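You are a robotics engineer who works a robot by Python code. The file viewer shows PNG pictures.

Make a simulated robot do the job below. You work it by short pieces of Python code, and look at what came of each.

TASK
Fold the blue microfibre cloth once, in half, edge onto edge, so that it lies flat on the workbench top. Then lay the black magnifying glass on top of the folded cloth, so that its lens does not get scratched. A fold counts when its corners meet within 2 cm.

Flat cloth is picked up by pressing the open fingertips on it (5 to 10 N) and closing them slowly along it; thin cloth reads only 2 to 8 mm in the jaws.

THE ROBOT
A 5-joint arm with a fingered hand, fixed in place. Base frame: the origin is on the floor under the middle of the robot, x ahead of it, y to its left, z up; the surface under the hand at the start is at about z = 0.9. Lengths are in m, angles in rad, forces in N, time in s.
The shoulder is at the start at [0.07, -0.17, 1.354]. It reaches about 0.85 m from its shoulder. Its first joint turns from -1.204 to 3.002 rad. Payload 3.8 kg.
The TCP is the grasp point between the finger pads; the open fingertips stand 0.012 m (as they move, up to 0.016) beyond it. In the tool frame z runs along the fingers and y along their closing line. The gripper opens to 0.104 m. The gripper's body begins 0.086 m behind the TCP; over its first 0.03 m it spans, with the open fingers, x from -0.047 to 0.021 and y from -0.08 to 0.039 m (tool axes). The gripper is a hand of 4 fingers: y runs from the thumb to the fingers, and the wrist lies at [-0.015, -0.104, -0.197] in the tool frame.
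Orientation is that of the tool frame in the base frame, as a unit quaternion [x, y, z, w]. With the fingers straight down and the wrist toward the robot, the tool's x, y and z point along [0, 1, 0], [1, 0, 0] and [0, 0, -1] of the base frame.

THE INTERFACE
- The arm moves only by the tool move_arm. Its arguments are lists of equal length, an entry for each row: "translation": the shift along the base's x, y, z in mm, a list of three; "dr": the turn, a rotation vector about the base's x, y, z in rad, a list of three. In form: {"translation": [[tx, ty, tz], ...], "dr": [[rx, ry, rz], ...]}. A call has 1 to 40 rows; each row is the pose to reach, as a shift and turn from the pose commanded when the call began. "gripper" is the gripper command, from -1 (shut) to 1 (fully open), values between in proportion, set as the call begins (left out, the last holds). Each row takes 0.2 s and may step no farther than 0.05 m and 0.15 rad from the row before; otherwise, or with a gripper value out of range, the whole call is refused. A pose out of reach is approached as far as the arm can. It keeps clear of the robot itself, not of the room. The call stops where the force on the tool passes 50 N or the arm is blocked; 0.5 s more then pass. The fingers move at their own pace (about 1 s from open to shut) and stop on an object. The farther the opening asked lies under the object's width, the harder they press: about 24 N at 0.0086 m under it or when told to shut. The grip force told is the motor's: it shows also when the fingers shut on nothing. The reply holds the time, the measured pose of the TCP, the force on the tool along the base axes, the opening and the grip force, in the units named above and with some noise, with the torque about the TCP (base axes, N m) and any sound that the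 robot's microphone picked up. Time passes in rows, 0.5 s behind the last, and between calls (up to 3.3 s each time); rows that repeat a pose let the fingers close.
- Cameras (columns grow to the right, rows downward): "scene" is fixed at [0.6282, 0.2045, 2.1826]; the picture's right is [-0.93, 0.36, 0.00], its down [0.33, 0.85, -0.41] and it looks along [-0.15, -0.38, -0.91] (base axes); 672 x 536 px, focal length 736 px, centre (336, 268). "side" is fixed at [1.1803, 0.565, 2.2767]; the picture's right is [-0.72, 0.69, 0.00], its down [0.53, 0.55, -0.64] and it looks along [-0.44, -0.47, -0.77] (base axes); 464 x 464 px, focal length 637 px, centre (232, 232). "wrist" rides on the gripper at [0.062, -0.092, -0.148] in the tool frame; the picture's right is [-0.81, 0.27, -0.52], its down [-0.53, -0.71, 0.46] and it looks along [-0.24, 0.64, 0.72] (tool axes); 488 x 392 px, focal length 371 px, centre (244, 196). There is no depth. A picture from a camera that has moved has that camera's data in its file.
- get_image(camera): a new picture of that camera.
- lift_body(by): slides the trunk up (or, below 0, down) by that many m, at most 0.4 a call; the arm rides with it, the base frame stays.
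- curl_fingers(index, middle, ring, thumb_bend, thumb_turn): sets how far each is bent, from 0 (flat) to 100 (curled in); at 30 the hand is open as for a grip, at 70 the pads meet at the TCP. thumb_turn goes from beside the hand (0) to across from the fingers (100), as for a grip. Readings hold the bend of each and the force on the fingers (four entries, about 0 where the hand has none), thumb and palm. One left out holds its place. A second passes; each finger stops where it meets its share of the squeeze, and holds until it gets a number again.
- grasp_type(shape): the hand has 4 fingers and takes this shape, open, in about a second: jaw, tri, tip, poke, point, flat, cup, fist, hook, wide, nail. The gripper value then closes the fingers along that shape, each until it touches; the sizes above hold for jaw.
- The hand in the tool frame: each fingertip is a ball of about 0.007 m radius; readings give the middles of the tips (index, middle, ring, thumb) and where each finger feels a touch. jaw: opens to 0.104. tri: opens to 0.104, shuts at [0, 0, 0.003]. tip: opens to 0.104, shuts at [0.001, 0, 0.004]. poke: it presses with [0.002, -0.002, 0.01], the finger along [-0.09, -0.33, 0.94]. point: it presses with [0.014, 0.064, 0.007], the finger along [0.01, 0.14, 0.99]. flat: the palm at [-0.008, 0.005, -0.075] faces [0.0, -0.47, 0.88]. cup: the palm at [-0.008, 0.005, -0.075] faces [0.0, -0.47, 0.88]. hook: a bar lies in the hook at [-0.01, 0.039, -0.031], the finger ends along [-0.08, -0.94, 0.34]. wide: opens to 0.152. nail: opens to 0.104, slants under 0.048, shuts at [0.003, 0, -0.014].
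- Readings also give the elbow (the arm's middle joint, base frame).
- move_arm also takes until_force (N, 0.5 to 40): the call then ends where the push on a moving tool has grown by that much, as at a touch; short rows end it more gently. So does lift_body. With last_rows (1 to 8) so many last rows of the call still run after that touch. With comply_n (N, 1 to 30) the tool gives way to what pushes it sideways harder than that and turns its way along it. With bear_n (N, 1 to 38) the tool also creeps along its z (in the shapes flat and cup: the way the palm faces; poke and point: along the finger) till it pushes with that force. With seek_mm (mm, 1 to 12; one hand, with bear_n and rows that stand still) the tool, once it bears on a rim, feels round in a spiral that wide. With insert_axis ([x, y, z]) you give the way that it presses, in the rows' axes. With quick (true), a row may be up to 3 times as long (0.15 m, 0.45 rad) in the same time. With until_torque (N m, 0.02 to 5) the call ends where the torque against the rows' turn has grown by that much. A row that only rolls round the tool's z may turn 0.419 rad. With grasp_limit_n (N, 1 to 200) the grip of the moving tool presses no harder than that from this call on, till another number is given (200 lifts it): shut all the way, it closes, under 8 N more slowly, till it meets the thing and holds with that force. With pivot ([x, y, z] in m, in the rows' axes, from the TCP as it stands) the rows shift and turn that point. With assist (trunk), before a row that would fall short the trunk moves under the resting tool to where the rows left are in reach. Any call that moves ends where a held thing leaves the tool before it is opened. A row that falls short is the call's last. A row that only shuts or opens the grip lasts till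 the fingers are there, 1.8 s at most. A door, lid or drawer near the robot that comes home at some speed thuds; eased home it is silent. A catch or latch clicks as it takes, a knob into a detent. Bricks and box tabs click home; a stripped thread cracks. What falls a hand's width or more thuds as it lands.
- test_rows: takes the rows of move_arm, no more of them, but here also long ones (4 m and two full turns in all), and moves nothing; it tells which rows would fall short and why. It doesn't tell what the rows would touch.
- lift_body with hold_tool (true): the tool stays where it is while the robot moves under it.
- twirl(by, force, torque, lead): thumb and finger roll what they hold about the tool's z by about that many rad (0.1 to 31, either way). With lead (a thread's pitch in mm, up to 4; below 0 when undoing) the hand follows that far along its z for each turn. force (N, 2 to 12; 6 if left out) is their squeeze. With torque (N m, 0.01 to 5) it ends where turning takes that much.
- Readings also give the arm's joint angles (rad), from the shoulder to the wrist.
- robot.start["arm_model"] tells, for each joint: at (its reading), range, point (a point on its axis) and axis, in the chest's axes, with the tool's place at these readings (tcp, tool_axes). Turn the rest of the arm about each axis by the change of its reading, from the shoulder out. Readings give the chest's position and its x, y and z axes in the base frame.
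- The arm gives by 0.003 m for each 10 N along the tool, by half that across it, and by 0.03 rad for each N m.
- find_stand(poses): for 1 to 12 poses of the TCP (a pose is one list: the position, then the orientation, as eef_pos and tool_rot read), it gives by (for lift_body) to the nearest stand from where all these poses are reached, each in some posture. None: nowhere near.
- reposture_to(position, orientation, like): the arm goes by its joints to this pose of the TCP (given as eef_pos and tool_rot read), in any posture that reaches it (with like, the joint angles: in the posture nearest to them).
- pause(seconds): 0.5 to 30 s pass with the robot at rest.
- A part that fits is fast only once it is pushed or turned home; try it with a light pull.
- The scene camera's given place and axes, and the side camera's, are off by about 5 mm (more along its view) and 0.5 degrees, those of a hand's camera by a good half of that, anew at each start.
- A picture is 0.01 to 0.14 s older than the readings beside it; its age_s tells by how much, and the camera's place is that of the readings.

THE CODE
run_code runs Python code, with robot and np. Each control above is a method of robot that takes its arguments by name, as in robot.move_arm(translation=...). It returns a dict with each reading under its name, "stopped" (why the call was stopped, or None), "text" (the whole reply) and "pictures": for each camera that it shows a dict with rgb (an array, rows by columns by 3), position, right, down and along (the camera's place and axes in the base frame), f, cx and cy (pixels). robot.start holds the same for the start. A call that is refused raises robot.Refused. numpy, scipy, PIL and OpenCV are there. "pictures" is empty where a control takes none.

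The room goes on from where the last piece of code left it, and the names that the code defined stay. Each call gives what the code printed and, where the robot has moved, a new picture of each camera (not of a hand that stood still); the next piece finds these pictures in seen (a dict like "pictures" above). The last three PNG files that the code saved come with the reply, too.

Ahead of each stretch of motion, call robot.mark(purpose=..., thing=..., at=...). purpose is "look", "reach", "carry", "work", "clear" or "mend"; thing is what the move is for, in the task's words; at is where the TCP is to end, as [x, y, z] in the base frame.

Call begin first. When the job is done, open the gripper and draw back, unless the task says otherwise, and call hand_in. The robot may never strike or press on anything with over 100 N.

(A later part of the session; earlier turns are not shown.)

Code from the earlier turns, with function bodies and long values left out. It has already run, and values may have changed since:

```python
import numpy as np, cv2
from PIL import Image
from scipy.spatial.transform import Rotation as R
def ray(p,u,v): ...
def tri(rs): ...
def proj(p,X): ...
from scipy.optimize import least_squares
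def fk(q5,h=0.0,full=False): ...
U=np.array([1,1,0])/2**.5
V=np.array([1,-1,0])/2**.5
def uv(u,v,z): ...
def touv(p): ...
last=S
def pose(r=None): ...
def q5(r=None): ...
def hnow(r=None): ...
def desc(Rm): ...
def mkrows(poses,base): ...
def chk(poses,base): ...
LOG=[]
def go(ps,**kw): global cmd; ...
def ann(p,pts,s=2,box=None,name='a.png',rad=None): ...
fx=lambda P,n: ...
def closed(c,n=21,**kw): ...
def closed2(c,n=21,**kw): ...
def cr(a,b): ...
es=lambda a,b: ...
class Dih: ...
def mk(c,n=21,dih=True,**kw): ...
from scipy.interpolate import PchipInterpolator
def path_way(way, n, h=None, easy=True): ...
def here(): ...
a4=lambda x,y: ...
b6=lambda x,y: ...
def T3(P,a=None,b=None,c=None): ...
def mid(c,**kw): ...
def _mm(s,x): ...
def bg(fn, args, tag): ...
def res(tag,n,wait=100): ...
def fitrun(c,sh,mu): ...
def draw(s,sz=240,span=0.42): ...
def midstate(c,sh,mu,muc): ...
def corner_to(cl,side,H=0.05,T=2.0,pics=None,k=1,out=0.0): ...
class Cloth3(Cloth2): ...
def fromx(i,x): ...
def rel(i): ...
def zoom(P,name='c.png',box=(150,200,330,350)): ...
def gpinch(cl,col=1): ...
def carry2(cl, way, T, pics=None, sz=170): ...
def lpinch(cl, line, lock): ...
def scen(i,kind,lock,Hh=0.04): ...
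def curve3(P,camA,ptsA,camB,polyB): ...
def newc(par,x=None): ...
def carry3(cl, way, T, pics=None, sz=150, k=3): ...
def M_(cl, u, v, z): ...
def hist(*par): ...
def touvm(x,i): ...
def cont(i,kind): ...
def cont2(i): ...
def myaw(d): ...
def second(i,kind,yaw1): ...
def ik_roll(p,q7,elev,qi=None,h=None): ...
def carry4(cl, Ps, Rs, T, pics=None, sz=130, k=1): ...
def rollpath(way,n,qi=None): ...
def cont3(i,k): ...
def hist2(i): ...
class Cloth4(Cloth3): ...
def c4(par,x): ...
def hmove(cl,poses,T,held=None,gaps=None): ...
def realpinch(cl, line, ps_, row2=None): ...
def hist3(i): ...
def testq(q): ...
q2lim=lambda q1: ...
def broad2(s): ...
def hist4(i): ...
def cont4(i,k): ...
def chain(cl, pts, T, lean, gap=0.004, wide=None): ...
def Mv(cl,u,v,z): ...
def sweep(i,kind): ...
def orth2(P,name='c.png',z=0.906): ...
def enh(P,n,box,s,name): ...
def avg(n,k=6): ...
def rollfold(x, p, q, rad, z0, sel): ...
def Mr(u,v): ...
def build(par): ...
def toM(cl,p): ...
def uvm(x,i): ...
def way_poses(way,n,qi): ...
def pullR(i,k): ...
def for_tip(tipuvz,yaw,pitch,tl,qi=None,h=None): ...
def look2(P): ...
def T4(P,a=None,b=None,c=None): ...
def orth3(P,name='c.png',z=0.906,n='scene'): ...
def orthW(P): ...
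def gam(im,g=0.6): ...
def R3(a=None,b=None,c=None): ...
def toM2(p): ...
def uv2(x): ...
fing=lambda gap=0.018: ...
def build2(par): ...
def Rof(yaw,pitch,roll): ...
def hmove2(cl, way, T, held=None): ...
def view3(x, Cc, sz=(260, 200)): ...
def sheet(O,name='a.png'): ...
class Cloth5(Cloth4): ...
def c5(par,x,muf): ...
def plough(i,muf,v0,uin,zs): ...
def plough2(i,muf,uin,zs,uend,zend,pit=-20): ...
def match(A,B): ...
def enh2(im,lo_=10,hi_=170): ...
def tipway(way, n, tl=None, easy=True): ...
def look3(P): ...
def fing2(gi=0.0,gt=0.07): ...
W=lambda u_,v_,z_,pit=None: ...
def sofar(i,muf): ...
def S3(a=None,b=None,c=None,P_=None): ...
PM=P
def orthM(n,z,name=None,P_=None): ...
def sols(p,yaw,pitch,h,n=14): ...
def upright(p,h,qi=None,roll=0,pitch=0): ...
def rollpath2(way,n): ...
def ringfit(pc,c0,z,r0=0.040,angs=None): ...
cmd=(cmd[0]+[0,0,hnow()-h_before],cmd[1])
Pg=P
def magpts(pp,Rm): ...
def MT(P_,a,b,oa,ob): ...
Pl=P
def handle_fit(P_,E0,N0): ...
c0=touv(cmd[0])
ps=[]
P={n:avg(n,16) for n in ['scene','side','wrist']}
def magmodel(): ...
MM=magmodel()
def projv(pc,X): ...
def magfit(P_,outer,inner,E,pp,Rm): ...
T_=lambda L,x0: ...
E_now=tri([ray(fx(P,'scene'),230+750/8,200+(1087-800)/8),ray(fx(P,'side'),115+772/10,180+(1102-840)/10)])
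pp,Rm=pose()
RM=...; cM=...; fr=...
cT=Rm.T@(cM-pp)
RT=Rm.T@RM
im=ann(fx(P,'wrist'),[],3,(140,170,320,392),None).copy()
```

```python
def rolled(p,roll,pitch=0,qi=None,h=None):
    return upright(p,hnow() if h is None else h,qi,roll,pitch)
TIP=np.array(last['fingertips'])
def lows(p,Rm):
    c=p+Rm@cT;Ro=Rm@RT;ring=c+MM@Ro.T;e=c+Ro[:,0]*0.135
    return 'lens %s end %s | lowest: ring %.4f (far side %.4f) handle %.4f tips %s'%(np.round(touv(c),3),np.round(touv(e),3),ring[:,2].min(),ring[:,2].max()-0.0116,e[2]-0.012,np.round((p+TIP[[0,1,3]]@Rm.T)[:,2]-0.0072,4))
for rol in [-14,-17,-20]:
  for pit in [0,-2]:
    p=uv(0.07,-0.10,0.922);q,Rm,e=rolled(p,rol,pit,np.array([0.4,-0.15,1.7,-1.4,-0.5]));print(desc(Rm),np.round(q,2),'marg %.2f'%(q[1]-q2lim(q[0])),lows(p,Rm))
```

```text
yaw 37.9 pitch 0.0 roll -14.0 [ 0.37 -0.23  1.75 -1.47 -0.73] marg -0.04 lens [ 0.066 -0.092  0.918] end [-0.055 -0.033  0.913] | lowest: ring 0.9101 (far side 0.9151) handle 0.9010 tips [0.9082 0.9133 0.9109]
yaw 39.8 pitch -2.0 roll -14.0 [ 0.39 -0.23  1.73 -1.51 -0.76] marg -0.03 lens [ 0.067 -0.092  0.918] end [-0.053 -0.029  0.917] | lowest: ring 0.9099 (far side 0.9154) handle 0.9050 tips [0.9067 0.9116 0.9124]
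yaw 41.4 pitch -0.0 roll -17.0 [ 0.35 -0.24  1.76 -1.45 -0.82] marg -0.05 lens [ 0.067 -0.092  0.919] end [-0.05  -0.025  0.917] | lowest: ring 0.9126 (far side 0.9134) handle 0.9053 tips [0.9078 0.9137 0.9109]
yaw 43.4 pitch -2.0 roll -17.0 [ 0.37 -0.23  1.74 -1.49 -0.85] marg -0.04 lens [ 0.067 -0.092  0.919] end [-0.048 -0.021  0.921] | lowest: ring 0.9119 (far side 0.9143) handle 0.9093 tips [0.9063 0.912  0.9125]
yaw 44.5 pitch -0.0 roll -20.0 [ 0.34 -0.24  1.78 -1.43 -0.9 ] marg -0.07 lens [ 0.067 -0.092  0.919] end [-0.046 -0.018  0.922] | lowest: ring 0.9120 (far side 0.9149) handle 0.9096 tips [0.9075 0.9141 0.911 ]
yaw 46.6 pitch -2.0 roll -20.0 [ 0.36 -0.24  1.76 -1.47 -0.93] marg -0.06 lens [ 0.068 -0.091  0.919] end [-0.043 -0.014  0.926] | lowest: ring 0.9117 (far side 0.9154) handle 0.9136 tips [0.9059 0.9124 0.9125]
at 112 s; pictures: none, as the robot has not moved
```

```python
for rol,pit in [(-6,0),(-8,-1),(-10,-1),(-12,-1)]:
  for u_,v_ in [(0.05,-0.095),(0.035,-0.10),(0.025,-0.105)]:
    p=uv(u_,v_,0.922);q,Rm,e=rolled(p,rol,pit,np.array([0.4,-0.15,1.7,-1.4,-0.5]));print(desc(Rm),np.round(q,2),'marg %.2f'%(q[1]-q2lim(q[0])),lows(p,Rm),'elbow',np.round(touv(fk(q,hnow(),True)[2][2]),3))
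```

```text
yaw 24.3 pitch 0.0 roll -6.0 [ 0.36 -0.18  1.79 -1.52 -0.45] marg 0.01 lens [ 0.045 -0.089  0.917] end [-0.086 -0.061  0.902] | lowest: ring 0.9035 (far side 0.9195) handle 0.8896 tips [0.9094 0.9122 0.9108] elbow [-0.221 -0.321  0.991]
yaw 23.3 pitch 0.0 roll -6.0 [ 0.32 -0.17  1.85 -1.54 -0.44] marg -0.00 lens [ 0.03  -0.094  0.917] end [-0.102 -0.068  0.902] | lowest: ring 0.9035 (far side 0.9195) handle 0.8896 tips [0.9094 0.9122 0.9108] elbow [-0.231 -0.327  0.985]
yaw 22.9 pitch 0.0 roll -6.0 [ 0.29 -0.17  1.9  -1.55 -0.44] marg -0.00 lens [ 0.02  -0.099  0.917] end [-0.112 -0.074  0.902] | lowest: ring 0.9035 (far side 0.9195) handle 0.8896 tips [0.9094 0.9122 0.9108] elbow [-0.238 -0.333  0.981]
yaw 27.9 pitch -1.0 roll -8.0 [ 0.37 -0.18  1.78 -1.53 -0.52] marg 0.00 lens [ 0.045 -0.088  0.918] end [-0.084 -0.052  0.906] | lowest: ring 0.9052 (far side 0.9185) handle 0.8945 tips [0.9083 0.9116 0.9116] elbow [-0.219 -0.32   0.992]
yaw 26.9 pitch -1.0 roll -8.0 [ 0.33 -0.18  1.84 -1.55 -0.51] marg -0.00 lens [ 0.03  -0.094  0.918] end [-0.1   -0.059  0.906] | lowest: ring 0.9052 (far side 0.9185) handle 0.8945 tips [0.9083 0.9116 0.9116] elbow [-0.229 -0.327  0.986]
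yaw 26.5 pitch -1.0 roll -8.0 [ 0.3  -0.17  1.89 -1.57 -0.51] marg -0.01 lens [ 0.02  -0.099  0.918] end [-0.11  -0.065  0.906] | lowest: ring 0.9052 (far side 0.9185) handle 0.8945 tips [0.9083 0.9116 0.9116] elbow [-0.235 -0.332  0.983]
yaw 30.7 pitch -1.0 roll -10.0 [ 0.36 -0.19  1.79 -1.52 -0.59] marg -0.00 lens [ 0.045 -0.088  0.918] end [-0.082 -0.045  0.909] | lowest: ring 0.9068 (far side 0.9174) handle 0.8973 tips [0.908  0.9119 0.9116] elbow [-0.219 -0.323  0.992]
yaw 29.8 pitch -1.0 roll -10.0 [ 0.32 -0.18  1.85 -1.55 -0.58] marg -0.01 lens [ 0.03  -0.093  0.918] end [-0.098 -0.052  0.909] | lowest: ring 0.9068 (far side 0.9174) handle 0.8973 tips [0.908  0.9119 0.9116] elbow [-0.229 -0.329  0.986]
yaw 29.4 pitch -1.0 roll -10.0 [ 0.29 -0.18  1.89 -1.56 -0.58] marg -0.01 lens [ 0.02  -0.098  0.918] end [-0.108 -0.058  0.909] | lowest: ring 0.9068 (far side 0.9174) handle 0.8973 tips [0.908  0.9119 0.9116] elbow [-0.235 -0.335  0.982]
yaw 33.4 pitch -1.0 roll -12.0 [ 0.35 -0.19  1.79 -1.52 -0.65] marg -0.01 lens [ 0.046 -0.088  0.918] end [-0.08  -0.038  0.912] | lowest: ring 0.9084 (far side 0.9163) handle 0.9001 tips [0.9077 0.9122 0.9116] elbow [-0.219 -0.326  0.991]
yaw 32.5 pitch -1.0 roll -12.0 [ 0.32 -0.19  1.85 -1.54 -0.64] marg -0.02 lens [ 0.031 -0.093  0.918] end [-0.096 -0.045  0.912] | lowest: ring 0.9084 (far side 0.9163) handle 0.9001 tips [0.9077 0.9122 0.9116] elbow [-0.229 -0.332  0.985]
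yaw 32.1 pitch -1.0 roll -12.0 [ 0.29 -0.18  1.9  -1.55 -0.64] marg -0.02 lens [ 0.021 -0.098  0.918] end [-0.106 -0.051  0.912] | lowest: ring 0.9084 (far side 0.9163) handle 0.9001 tips [0.9077 0.9122 0.9116] elbow [-0.236 -0.338  0.982]
at 112 s; pictures: none, as the robot has not moved
```

```python
def carry_path(way,n):
    way=np.array(way,float);d=np.r_[0,np.cumsum(np.linalg.norm(np.diff(way[:,:3],axis=0),axis=1))];f=PchipInterpolator(d/d[-1],way);q=q5();out=[];Q=[]
    ts=np.arange(1,n+1)/n;ts=0.35*ts+0.65*(3*ts**2-2*ts**3)
    for t in ts:
        w=f(t);p=uv(*w[:3]);q,Rm,e=rolled(p,w[3],w[4],q);assert e<1e-3,(t,e);out.append((p,Rm));Q.append(q)
    return out,Q
off=cmd[0]-pose()[0];print(touv(cmd[0])-touv(pose()[0]))
c0=touv(cmd[0]);uT,vT=0.06,-0.094
way=[(*c0,-0.3,0),(-0.255,0.14,0.982,-1.5,-0.5),(-0.11,0.03,0.995,-5,-2),(0.035,-0.075,0.982,-5,-2),(uT,vT,0.952,-5,-2)]
ps,Q=carry_path(way,22);print(chk(ps,cmd))
for (p,Rm),q in list(zip(ps,Q))[::3]+[(ps[-1],Q[-1])]: print(touv(p),desc(Rm),'%.2f'%(q[1]-q2lim(q[0])),lows(p,Rm))
fin=[]
for z in [0.94,0.93,0.92]:
    p=uv(uT,vT,z);q,Rm,e=rolled(p,-5,-2,Q[-1]);fin.append((p,Rm));print(desc(Rm),np.round(q,2),'%.2f'%(q[1]-q2lim(q[0])),lows(p,Rm))
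print(robot.test_rows(**mkrows(ps+fin,cmd))['text'])
```

```text
[-0.0005 -0.0009  0.001 ]
(np.float64(0.02792625200981064), 0.13215591685755354)
[-0.2711  0.1516  0.9622] yaw -75.0 pitch -0.1 roll -0.6 0.84 lens [-0.276  0.146  0.957] end [-0.281  0.013  0.935] | lowest: ring 0.9395 (far side 0.9626) handle 0.9226 tips [0.9503 0.9516 0.9511]
[-0.2448  0.1325  0.9844] yaw -67.1 pitch -0.7 roll -1.9 0.81 lens [-0.25   0.127  0.979] end [-0.274 -0.004  0.96 ] | lowest: ring 0.9627 (far side 0.9841) handle 0.9477 tips [0.9718 0.9734 0.9737]
[-0.1954  0.0949  0.9914] yaw -50.0 pitch -1.4 roll -3.6 0.71 lens [-0.202  0.092  0.986] end [-0.264 -0.027  0.97 ] | lowest: ring 0.9710 (far side 0.9902) handle 0.9584 tips [0.978  0.9801 0.9812]
[-0.1307  0.0455  0.9948] yaw -27.8 pitch -2.0 roll -4.9 0.54 lens [-0.139  0.045  0.99 ] end [-0.241 -0.042  0.977] | lowest: ring 0.9755 (far side 0.9930) handle 0.9648 tips [0.9808 0.9832 0.9851]
[-0.0644 -0.0032  0.9939] yaw -7.7 pitch -2.0 roll -5.0 0.36 lens [-0.072 -0.001  0.989] end [-0.198 -0.047  0.976] | lowest: ring 0.9747 (far side 0.9921) handle 0.9642 tips [0.9799 0.9823 0.9843]
[-0.0025 -0.0476  0.9887] yaw 9.7 pitch -2.0 roll -5.0 0.19 lens [-0.009 -0.043  0.984] end [-0.143 -0.05   0.971] | lowest: ring 0.9694 (far side 0.9869) handle 0.9590 tips [0.9747 0.9771 0.979 ]
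[ 0.0399 -0.0786  0.9796] yaw 20.9 pitch -2.0 roll -5.0 0.08 lens [ 0.034 -0.073  0.975] end [-0.099 -0.053  0.962] | lowest: ring 0.9603 (far side 0.9778) handle 0.9499 tips [0.9656 0.968  0.9699]
[ 0.06  -0.094  0.952] yaw 25.7 pitch -2.0 roll -5.0 0.02 lens [ 0.055 -0.088  0.947] end [-0.076 -0.057  0.934] | lowest: ring 0.9327 (far side 0.9502) handle 0.9223 tips [0.938  0.9404 0.9423]
[ 0.06  -0.094  0.952] yaw 25.7 pitch -2.0 roll -5.0 0.02 lens [ 0.055 -0.088  0.947] end [-0.076 -0.057  0.934] | lowest: ring 0.9327 (far side 0.9502) handle 0.9223 tips [0.938  0.9404 0.9423]
yaw 25.5 pitch -2.0 roll -5.0 [ 0.43 -0.19  1.75 -1.6  -0.45] 0.02 lens [ 0.055 -0.088  0.935] end [-0.076 -0.058  0.922] | lowest: ring 0.9207 (far side 0.9382) handle 0.9103 tips [0.926  0.9284 0.9303]
yaw 25.2 pitch -2.0 roll -5.0 [ 0.42 -0.19  1.74 -1.57 -0.45] 0.02 lens [ 0.055 -0.088  0.925] end [-0.076 -0.058  0.912] | lowest: ring 0.9107 (far side 0.9282) handle 0.9003 tips [0.916  0.9184 0.9203]
yaw 25.0 pitch -2.0 roll -5.0 [ 0.4  -0.18  1.72 -1.53 -0.45] 0.01 lens [ 0.055 -0.088  0.915] end [-0.076 -0.059  0.902] | lowest: ring 0.9007 (far side 0.9182) handle 0.8903 tips [0.906  0.9084 0.9103]
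every row is in reach
fingertips at the last pose, as now bent (base frame): [[0.611, -0.044, 0.912], [0.621, -0.058, 0.915], [0.581, -0.089, 0.987], [0.534, -0.09, 0.917]]
at 112 s; pictures: scene, wrist, side
```

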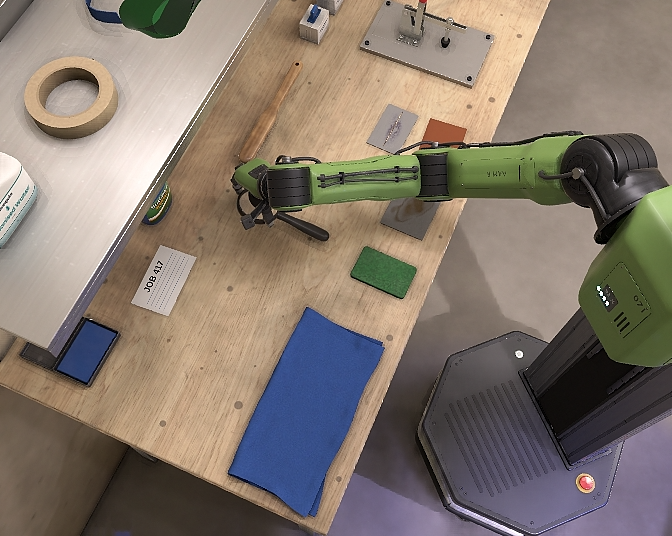

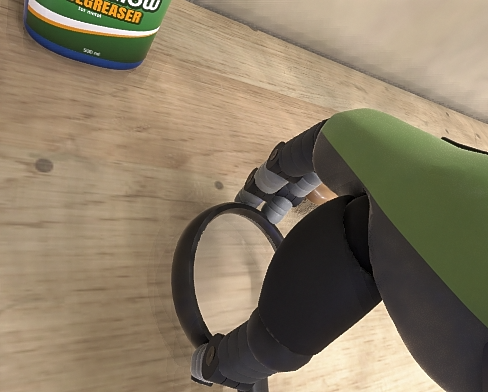

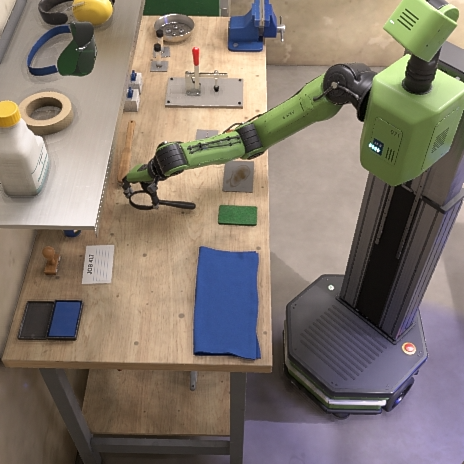

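```python
uT,vT=0.062,-0.097
way=[(*c0,-0.3,0),(-0.255,0.14,0.982,-1,-0.5),(-0.11,0.03,0.995,-3.5,-2),(0.037,-0.078,0.982,-3.5,-2),(uT,vT,0.954,-3.5,-2)]
ps,Q=carry_path(way,22);print(chk(ps,cmd),lows(*ps[-1]))
p=uv(uT,vT,0.92);tr=robot.test_rows(**mkrows(ps+[(p,rolled(p,-3.5,-2,Q[-1])[1])],cmd))['text'];print(tr)
assert tr.startswith('every row')
robot.mark(purpose='carry',thing='black magnifying glass',at=uv(uT,vT,0.922).tolist())
go(ps);print(lows(*pose()),[l for l in last['text'].split('\n') if 'touch' in l or 'fingertips' in l])
P={n:avg(n,12) for n in ['scene','side','wrist']}
pp,Rm=pose();mp_=[pp+Rm@(cT+RT@np.array([0.04*np.cos(a),0.04*np.sin(a),0])) for a in np.arange(0,6.28,0.5)]+[pp+Rm@(cT+RT[:,0]*s) for s in (0.06,0.1,0.135)]
ann(fx(P,'scene'),mp_,4,(190,270,420,530),'a.png');ann(fx(P,'side'),mp_,7,(165,225,285,370),'b.png');Image.fromarray(gam(ann(fx(P,'wrist'),mp_,2,None,None))).save('c.png')
```

```text
(np.float64(0.028033738209630267), 0.12907295158190013) lens [ 0.057 -0.091  0.949] end [-0.075 -0.064  0.934] | lowest: ring 0.9336 (far side 0.9530) handle 0.9222 tips [0.9402 0.9422 0.9443]
every row is in reach
fingertips at the last pose, as now bent (base frame): [[0.611, -0.042, 0.912], [0.62, -0.056, 0.914], [0.58, -0.087, 0.987], [0.533, -0.085, 0.917]]
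t 117.9 stop None uvz [ 0.0641 -0.095   0.9558] yaw 24.2 pitch -2.2 roll -3.6 F [0.0, 0.0, -1.9] T [0.04, -0.02, 0.0] w 0.0813 ff 15.0 [3.9, 7.5, 0.1, 0.1, 10.8, 0.1] bend [40.0, 39.0, 100.0, 40.0, 99.0]
  tips uvz [[0.1084, -0.0867, 0.9481], [0.1052, -0.0698, 0.951], [0.0559, -0.0753, 1.0236], [0.0217, -0.1112, 0.9543]]
lens [ 0.059 -0.089  0.951] end [-0.073 -0.062  0.936] | lowest: ring 0.9354 (far side 0.9548) handle 0.9245 tips [0.9418 0.9438 0.9463] ['fingertips: [[0.0083, 0.0447, 0.0055], [-0.0088, 0.0476, 0.0035], [-0.0256, -0.0032, -0.0663], [0.0003, -0.0453, 0.0032]]', 'touch: [[0.0074, 0.0396, 0.0053], [-0.0076, 0.0425, 0.0041], -, [-0.0014, -0.0395, 0.0043]]']
at 118 s; pictures: scene, wrist, side, a.png, b.png, c.png
```

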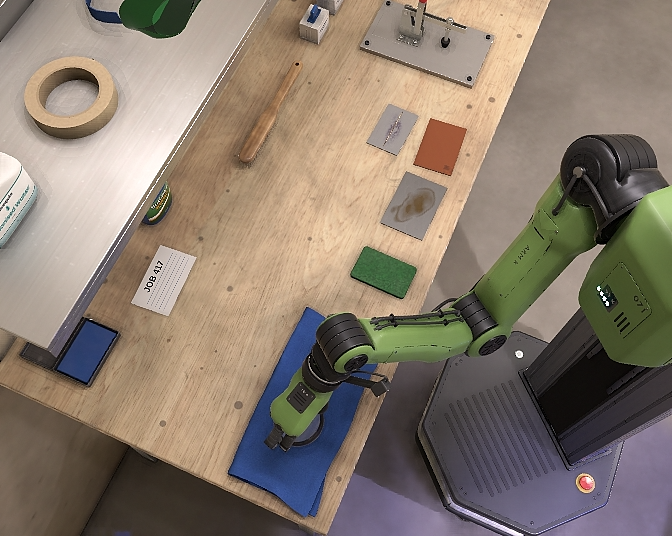

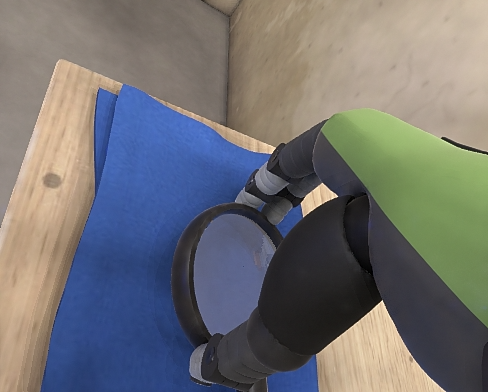

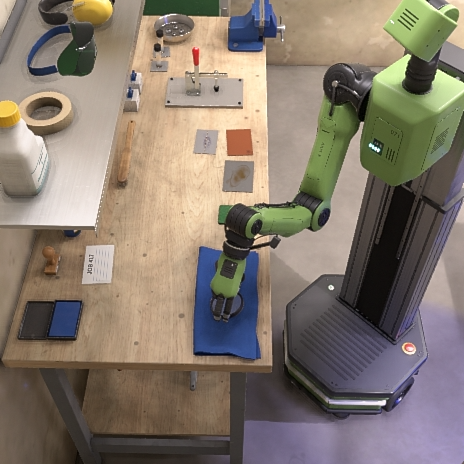

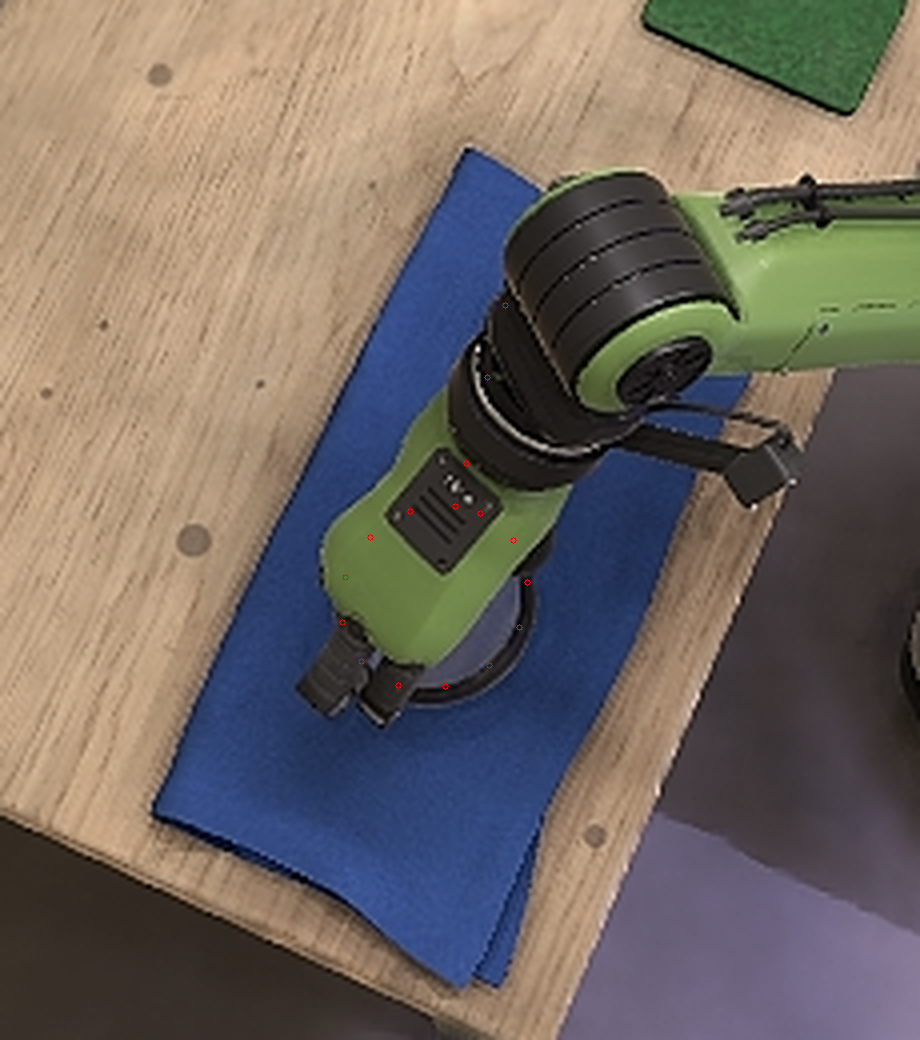

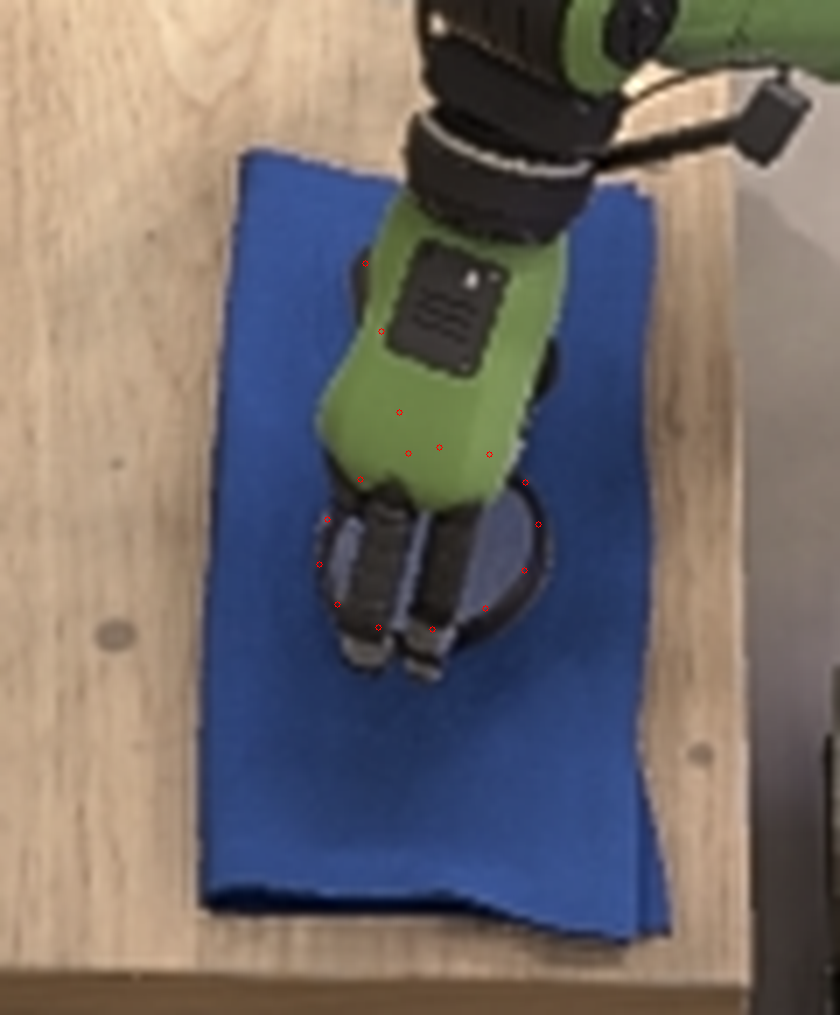

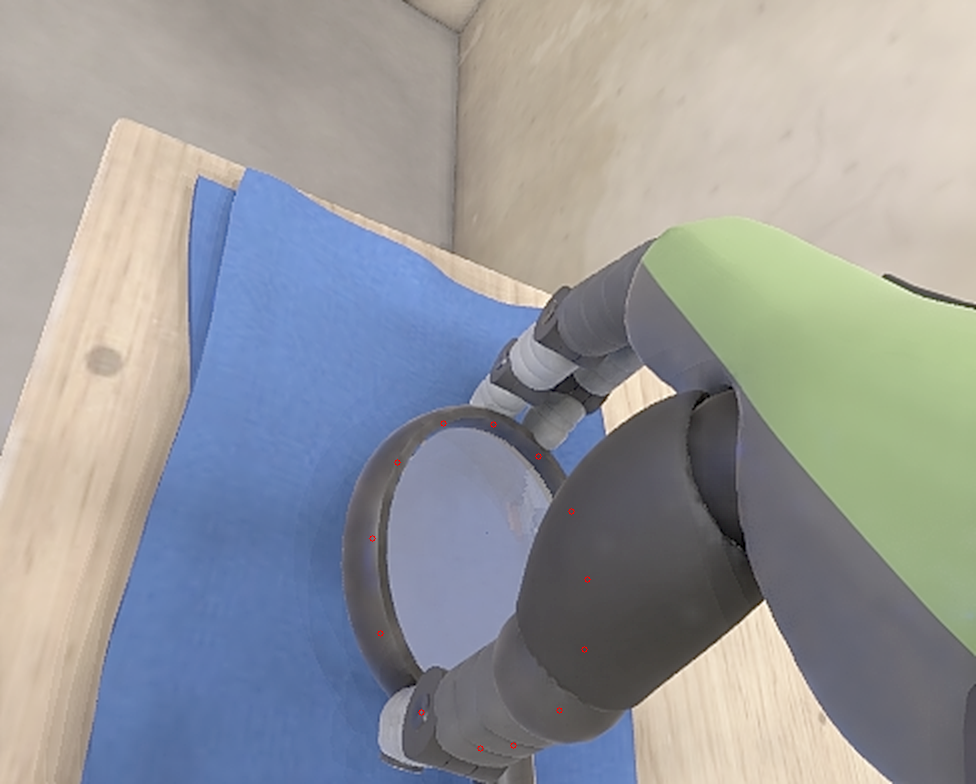

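```python
off=cmd[0]-pose()[0];m0=touv(pose()[0]);ps=[];q=q5()
xt=pose()[1][:,0].copy();xt[2]=0;xt/=np.linalg.norm(xt)
pA=uv(m0[0]-0.001,m0[1]+0.002,0)
for z,rol,pit,s in [(0.950,-1.5,-1.5,0),(0.945,0,-1,0),(0.940,0,-1,0.0015),(0.935,0,-1,0.0033),(0.930,0,-1,0.0047),(0.926,0,-1,0.0055),(0.923,0,-1,0.006)]:
    p=pA+xt*s+[0,0,z];q,Rm,e=rolled(p,rol,pit,q);ps.append((p+off,Rm));print(touv(p),desc(Rm),lows(p,Rm))
tr=robot.test_rows(**mkrows(ps,cmd))['text'];print(tr);assert tr.startswith('every row')
go(ps,until_force=4);print([l for l in last['text'].split('\n') if 'touch' in l or 'fingertips' in l])
P={n:avg(n,12) for n in ['scene','side','wrist']}
ann(fx(P,'scene'),[],4,(190,270,420,530),'a.png');ann(fx(P,'side'),[],7,(165,225,285,370),'b.png');Image.fromarray(gam(ann(fx(P,'wrist'),[],2,None,None))).save('c.png')
```

```text
[ 0.0631 -0.093   0.95  ] yaw 20.0 pitch -1.5 roll -1.5 lens [ 0.058 -0.088  0.945] end [-0.075 -0.071  0.926] | lowest: ring 0.9280 (far side 0.9500) handle 0.9144 tips [0.9369 0.9383 0.94  ]
[ 0.0631 -0.093   0.945 ] yaw 17.3 pitch -1.0 roll -0.0 lens [ 0.057 -0.088  0.94 ] end [-0.076 -0.078  0.918] | lowest: ring 0.9218 (far side 0.9457) handle 0.9064 tips [0.9325 0.9336 0.9346]
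[ 0.0636 -0.0944  0.94  ] yaw 17.5 pitch -1.0 roll 0.0 lens [ 0.058 -0.089  0.935] end [-0.075 -0.079  0.913] | lowest: ring 0.9168 (far side 0.9407) handle 0.9014 tips [0.9275 0.9286 0.9296]
[ 0.0642 -0.0961  0.935 ] yaw 17.8 pitch -1.0 roll -0.0 lens [ 0.059 -0.091  0.93 ] end [-0.074 -0.08   0.908] | lowest: ring 0.9118 (far side 0.9357) handle 0.8964 tips [0.9225 0.9236 0.9246]
[ 0.0647 -0.0974  0.93  ] yaw 17.9 pitch -1.0 roll -0.0 lens [ 0.059 -0.092  0.925] end [-0.074 -0.081  0.903] | lowest: ring 0.9068 (far side 0.9307) handle 0.8914 tips [0.9175 0.9186 0.9196]
[ 0.065  -0.0982  0.926 ] yaw 18.0 pitch -1.0 roll 0.0 lens [ 0.059 -0.093  0.921] end [-0.073 -0.082  0.899] | lowest: ring 0.9028 (far side 0.9267) handle 0.8874 tips [0.9135 0.9146 0.9156]
[ 0.0652 -0.0986  0.923 ] yaw 18.1 pitch -1.0 roll 0.0 lens [ 0.06  -0.094  0.918] end [-0.073 -0.082  0.896] | lowest: ring 0.8998 (far side 0.9237) handle 0.8844 tips [0.9105 0.9116 0.9126]
every row is in reach
fingertips at the last pose, as now bent (base frame): [[0.612, -0.043, 0.915], [0.62, -0.058, 0.916], [0.576, -0.089, 0.987], [0.529, -0.078, 0.917]]
t 120.2 stop stopped in row 7: the force on the tool changed by as much as was asked; the commanded pose now lies on the row's line, as far along as the tool got uvz [ 0.0626 -0.099   0.9238] yaw 18.0 pitch -0.9 roll -0.2 F [-0.7, 1.5, 1.6] T [-0.01, 0.0, -0.03] w 0.0819 ff 15.1 [3.4, 7.4, 0.0, 0.0, 10.8, 0.1] bend [40.0, 39.0, 100.0, 40.0, 99.0]
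  tips uvz [[0.1067, -0.0863, 0.9181], [0.1018, -0.0699, 0.9193], [0.0491, -0.0774, 0.9902], [0.0224, -0.1199, 0.9213]]
['fingertips: [[0.0087, 0.0451, 0.005], [-0.0081, 0.0481, 0.0038], [-0.0256, -0.0032, -0.0663], [0.0003, -0.0453, 0.0032]]', 'touch: [[0.0073, 0.0396, 0.0061], [-0.0078, 0.0429, 0.0035], -, [-0.0011, -0.0405, 0.0043]]']
at 120 s; pictures: scene, wrist, side, a.png, b.png, c.png
```

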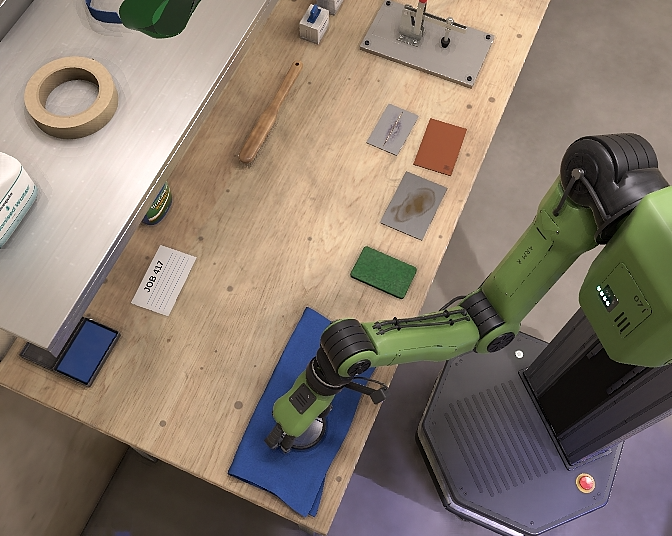

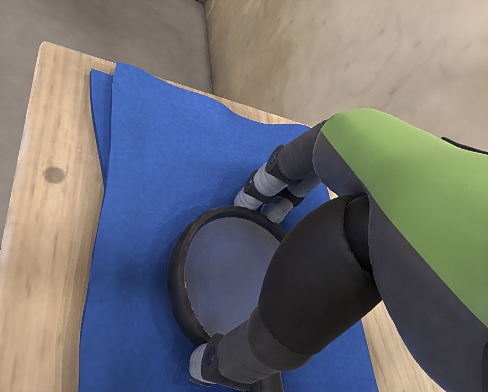

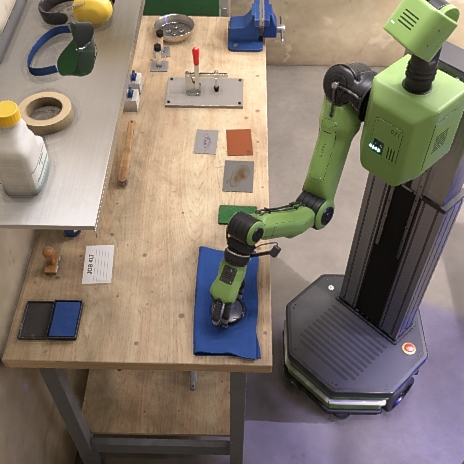

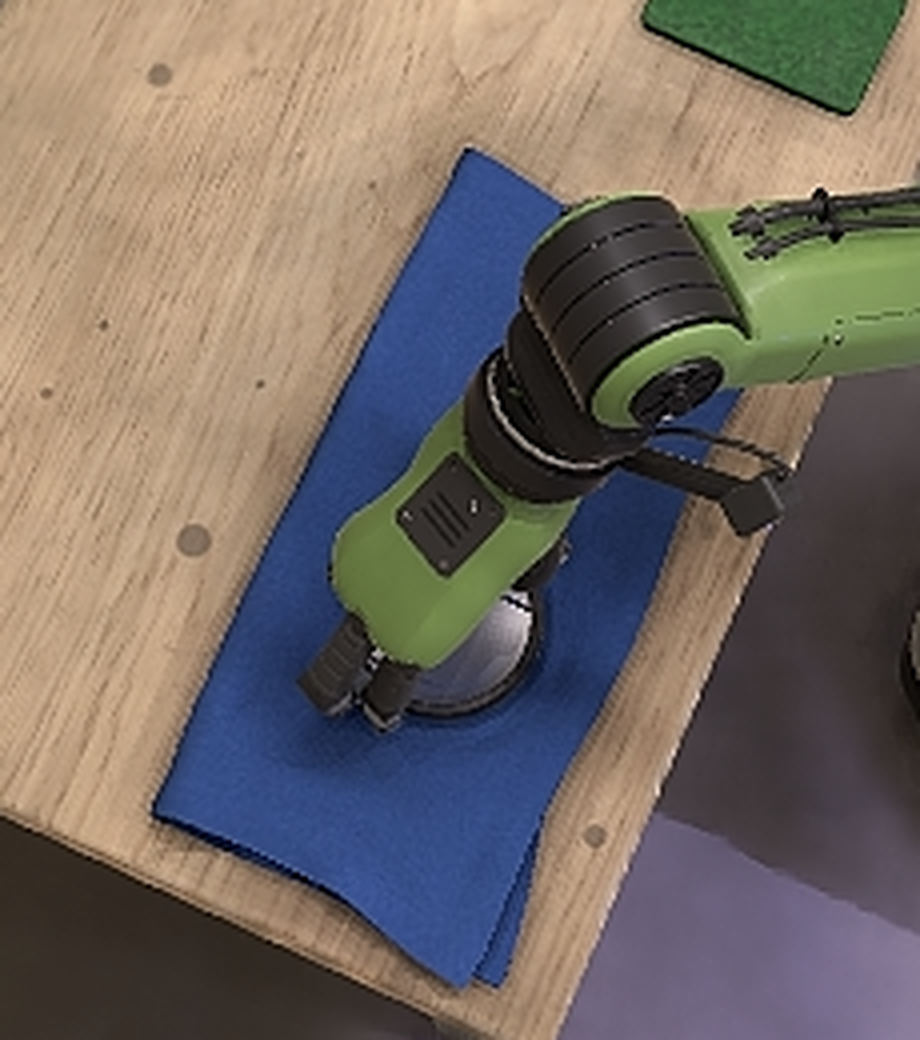

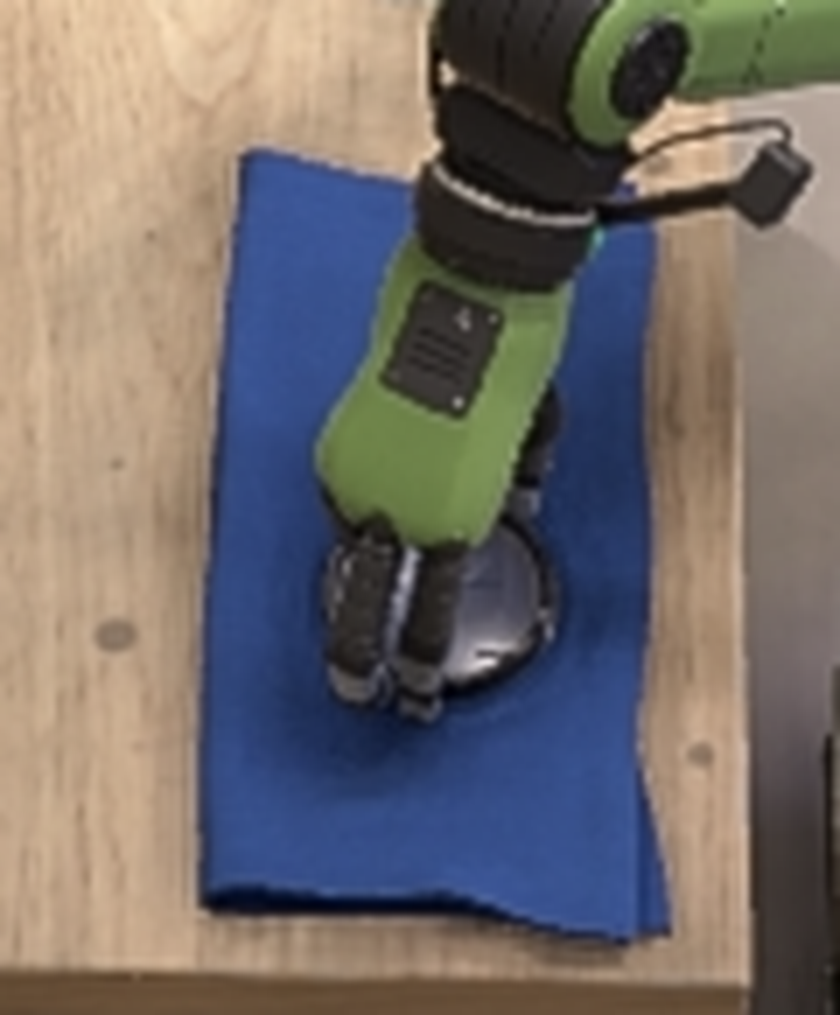

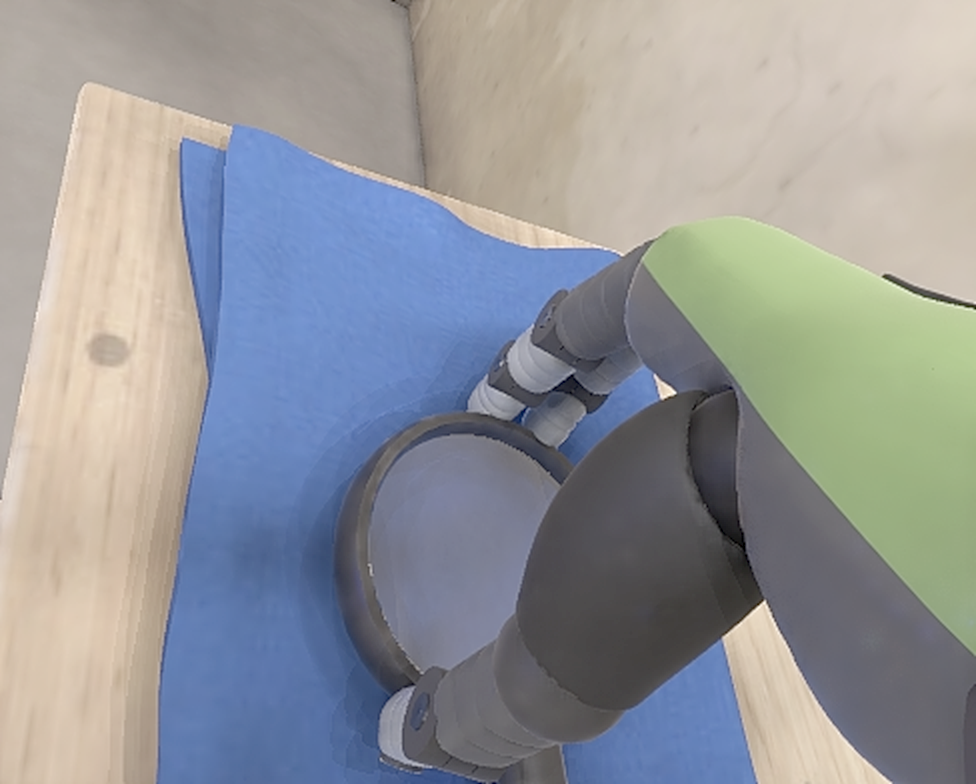

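```python
c0=touv(cmd[0])
way=[(*c0,-0.2,-0.9),(c0[0],c0[1]+0.001,0.955,0,-1),(c0[0]-0.012,c0[1]+0.02,1.005,0,-1),(-0.045,0.04,1.05,0,-1)]
ps,Q=carry_path(way,10);ps=[cmd]*3+ps;print(chk(ps,cmd),[touv(p).round(3).tolist() for p,_ in ps[3:7]],desc(ps[-1][1]),touv(fk(Q[-1],hnow(),True)[2][3]))
tr=robot.test_rows(**mkrows(ps,cmd))['text'];print(tr);assert tr.startswith('every row')
robot.mark(purpose='clear',thing='black magnifying glass',at=ps[-1][0].tolist())
go(ps,gripper=1)
P={n:avg(n,20) for n in ['scene','side']};PF=P
orth3(P,'a.png',0.906,'scene');orth3(P,'b.png',0.906,'side')
```

```text
(np.float64(0.031084468487994277), 0.11072427718743154) [[0.063, -0.099, 0.937], [0.063, -0.098, 0.957], [0.058, -0.091, 0.985], [0.049, -0.077, 1.007]] yaw -17.9 pitch -1.0 roll 0.0 [-0.1043 -0.0431  1.249 ]
every row is in reach
fingertips at the last pose, as now bent (base frame): [[0.639, -0.244, 1.042], [0.637, -0.261, 1.043], [0.583, -0.262, 1.114], [0.551, -0.225, 1.045]]
t 128.2 stop None uvz [-0.0455  0.0366  1.0487] yaw -18.1 pitch -1.3 roll 0.2 F [0.2, 1.2, 0.5] T [0.0, 0.0, -0.01] w 0.0965 ff 0.0 [0.0, 0.0, 0.1, 0.1, 0.0, 0.0] bend [32.0, 30.0, 95.0, 34.0, 98.0]
  tips uvz [[-0.0124, 0.0824, 1.0435], [-0.0263, 0.0925, 1.0437], [-0.07, 0.0424, 1.1042], [-0.0724, -0.0175, 1.0489]]
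at 134 s; pictures: scene, wrist, side, a.png, b.png
```

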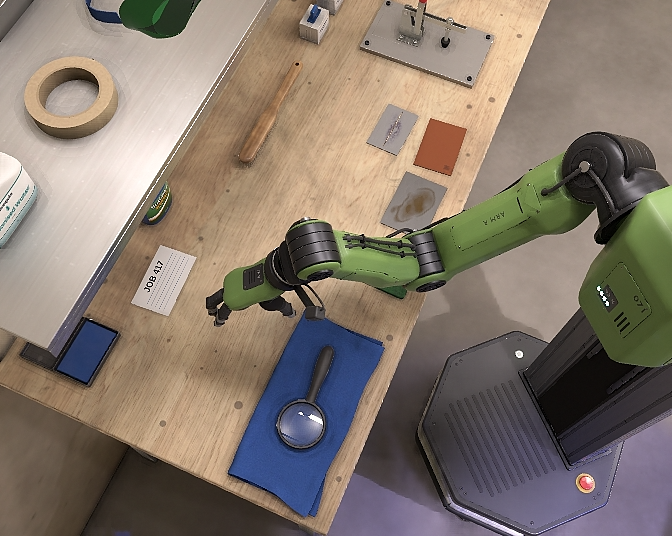

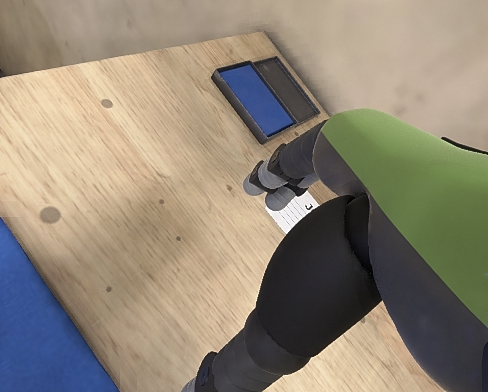

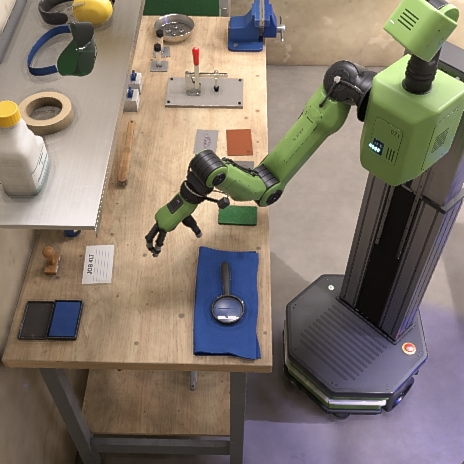

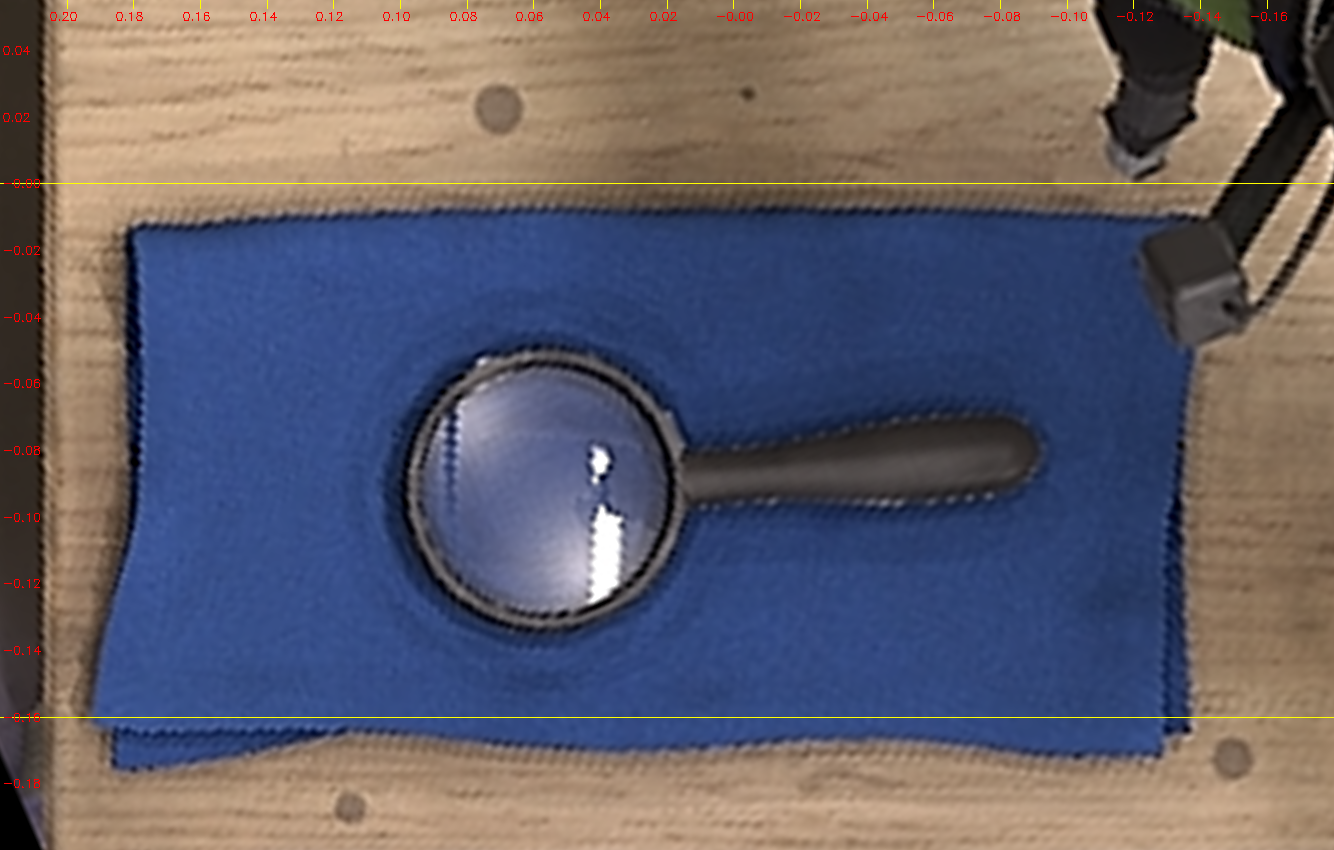

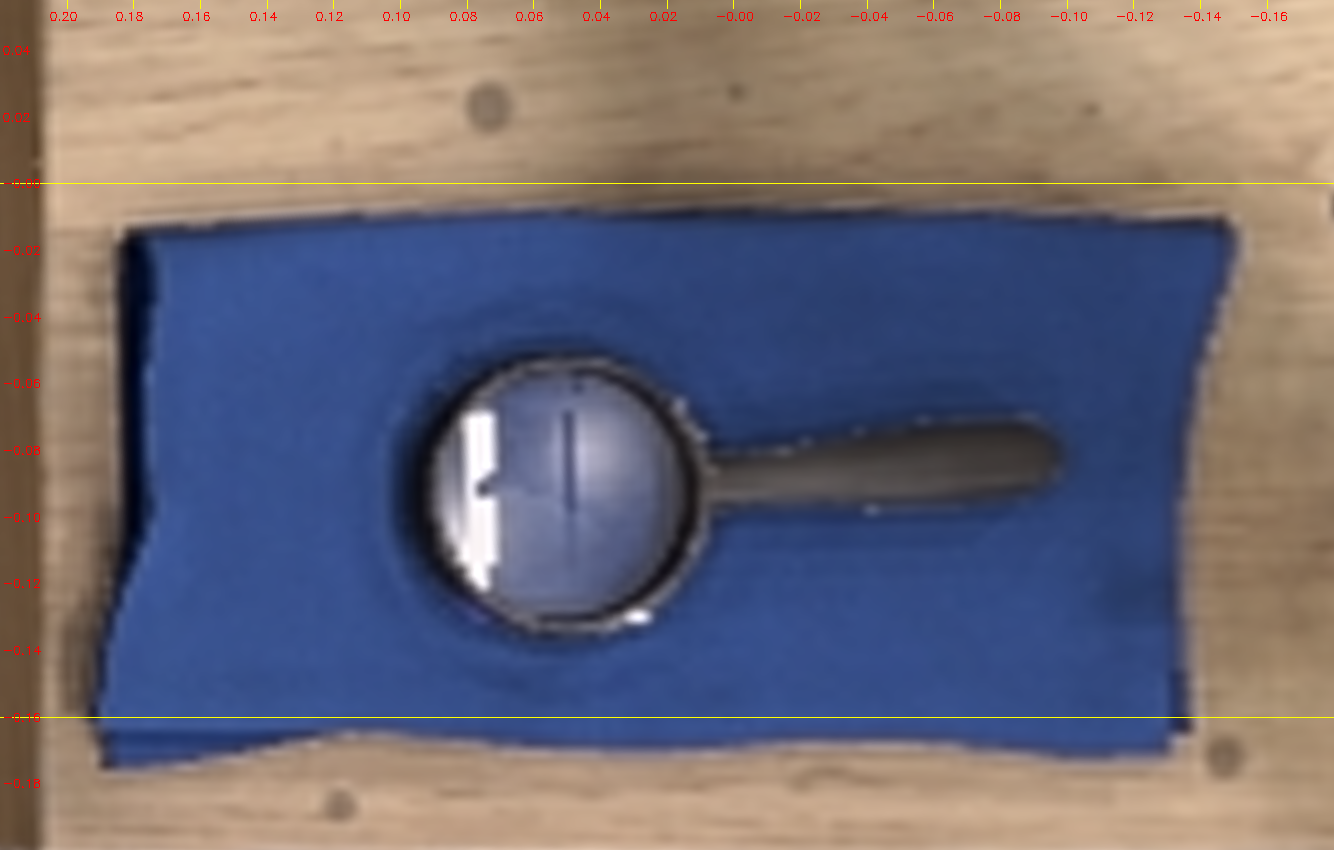

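```python
P={n:avg(n,20) for n in ['scene','side']}
o2uv=lambda c,r:np.array([0.22-c*0.0003,0.13-(r+250)*0.0003])
for nm,a,b in [('left',(92,722),(112,771)),('right',(1190,735),(1163,756))]: print(nm,'gap cm',round(100*np.linalg.norm(o2uv(*a)-o2uv(*b)),2))
print('moved since last picture',np.abs(P['scene']['rgb'].astype(float)-PF['scene']['rgb']).max())
s0=np.asarray(robot.start['pictures']['scene']['rgb']).astype(float);s1=P['scene']['rgb'].astype(float)
d=np.clip(np.abs(cv2.GaussianBlur(s0,(0,0),1)-cv2.GaussianBlur(s1,(0,0),1))*3,0,255)
Image.fromarray(np.hstack([s0,s1,d]).astype(np.uint8)).save('a.png')
s0=np.asarray(robot.start['pictures']['side']['rgb']).astype(float);s1=P['side']['rgb'].astype(float)
d=np.clip(np.abs(cv2.GaussianBlur(s0,(0,0),1)-cv2.GaussianBlur(s1,(0,0),1))*3,0,255)
Image.fromarray(np.hstack([s0,s1,d]).astype(np.uint8)).save('b.png')
print('max force logged',max(np.linalg.norm(r['force']) for r in LOG),[l for r in LOG for l in r['text'].split('\n') if 'sound' in l.lower() or 'thud' in l.lower()])
```

```text
left gap cm 1.59
right gap cm 1.03
moved since last picture 83.0
max force logged 7.8319856996805095 []
at 141 s; pictures: b.png
```

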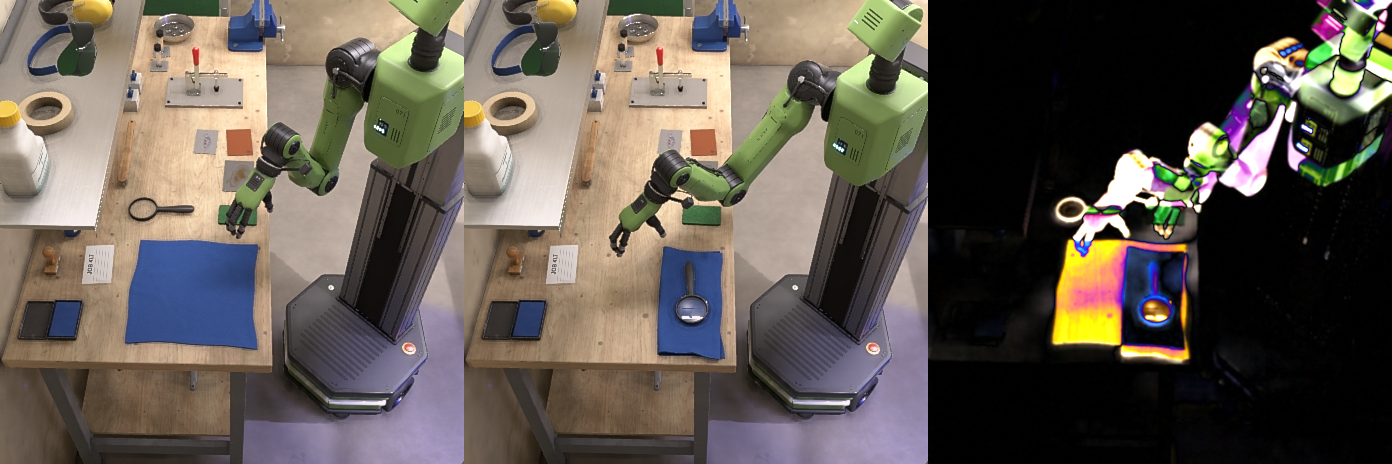

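```python
P2={n:avg(n,20) for n in ['scene','side']}
box=(220,295,395,525)
A=[ann(Q_['scene'],[],3,box,None).astype(float) for Q_ in (PF,P2)]
Image.fromarray(np.hstack(A+[np.clip(np.abs(A[0]-A[1])*5,0,255)]).astype(np.uint8)).save('a.png')
def centroid(P_):
    g=np.asarray(P_['scene']['rgb'],float)[340:395,305:340];w=np.clip(30-(g[...,2]-g[...,0]),0,30);ys,xs=np.mgrid[340:395,305:340];return np.round([(w*xs).sum()/w.sum(),(w*ys).sum()/w.sum()],2)
print([centroid(Q_) for Q_ in (PF,P,P2)])
```

```text
[array([320.82, 369.12]), array([320.82, 369.12]), array([320.82, 369.13])]
at 148 s; pictures: a.png
```

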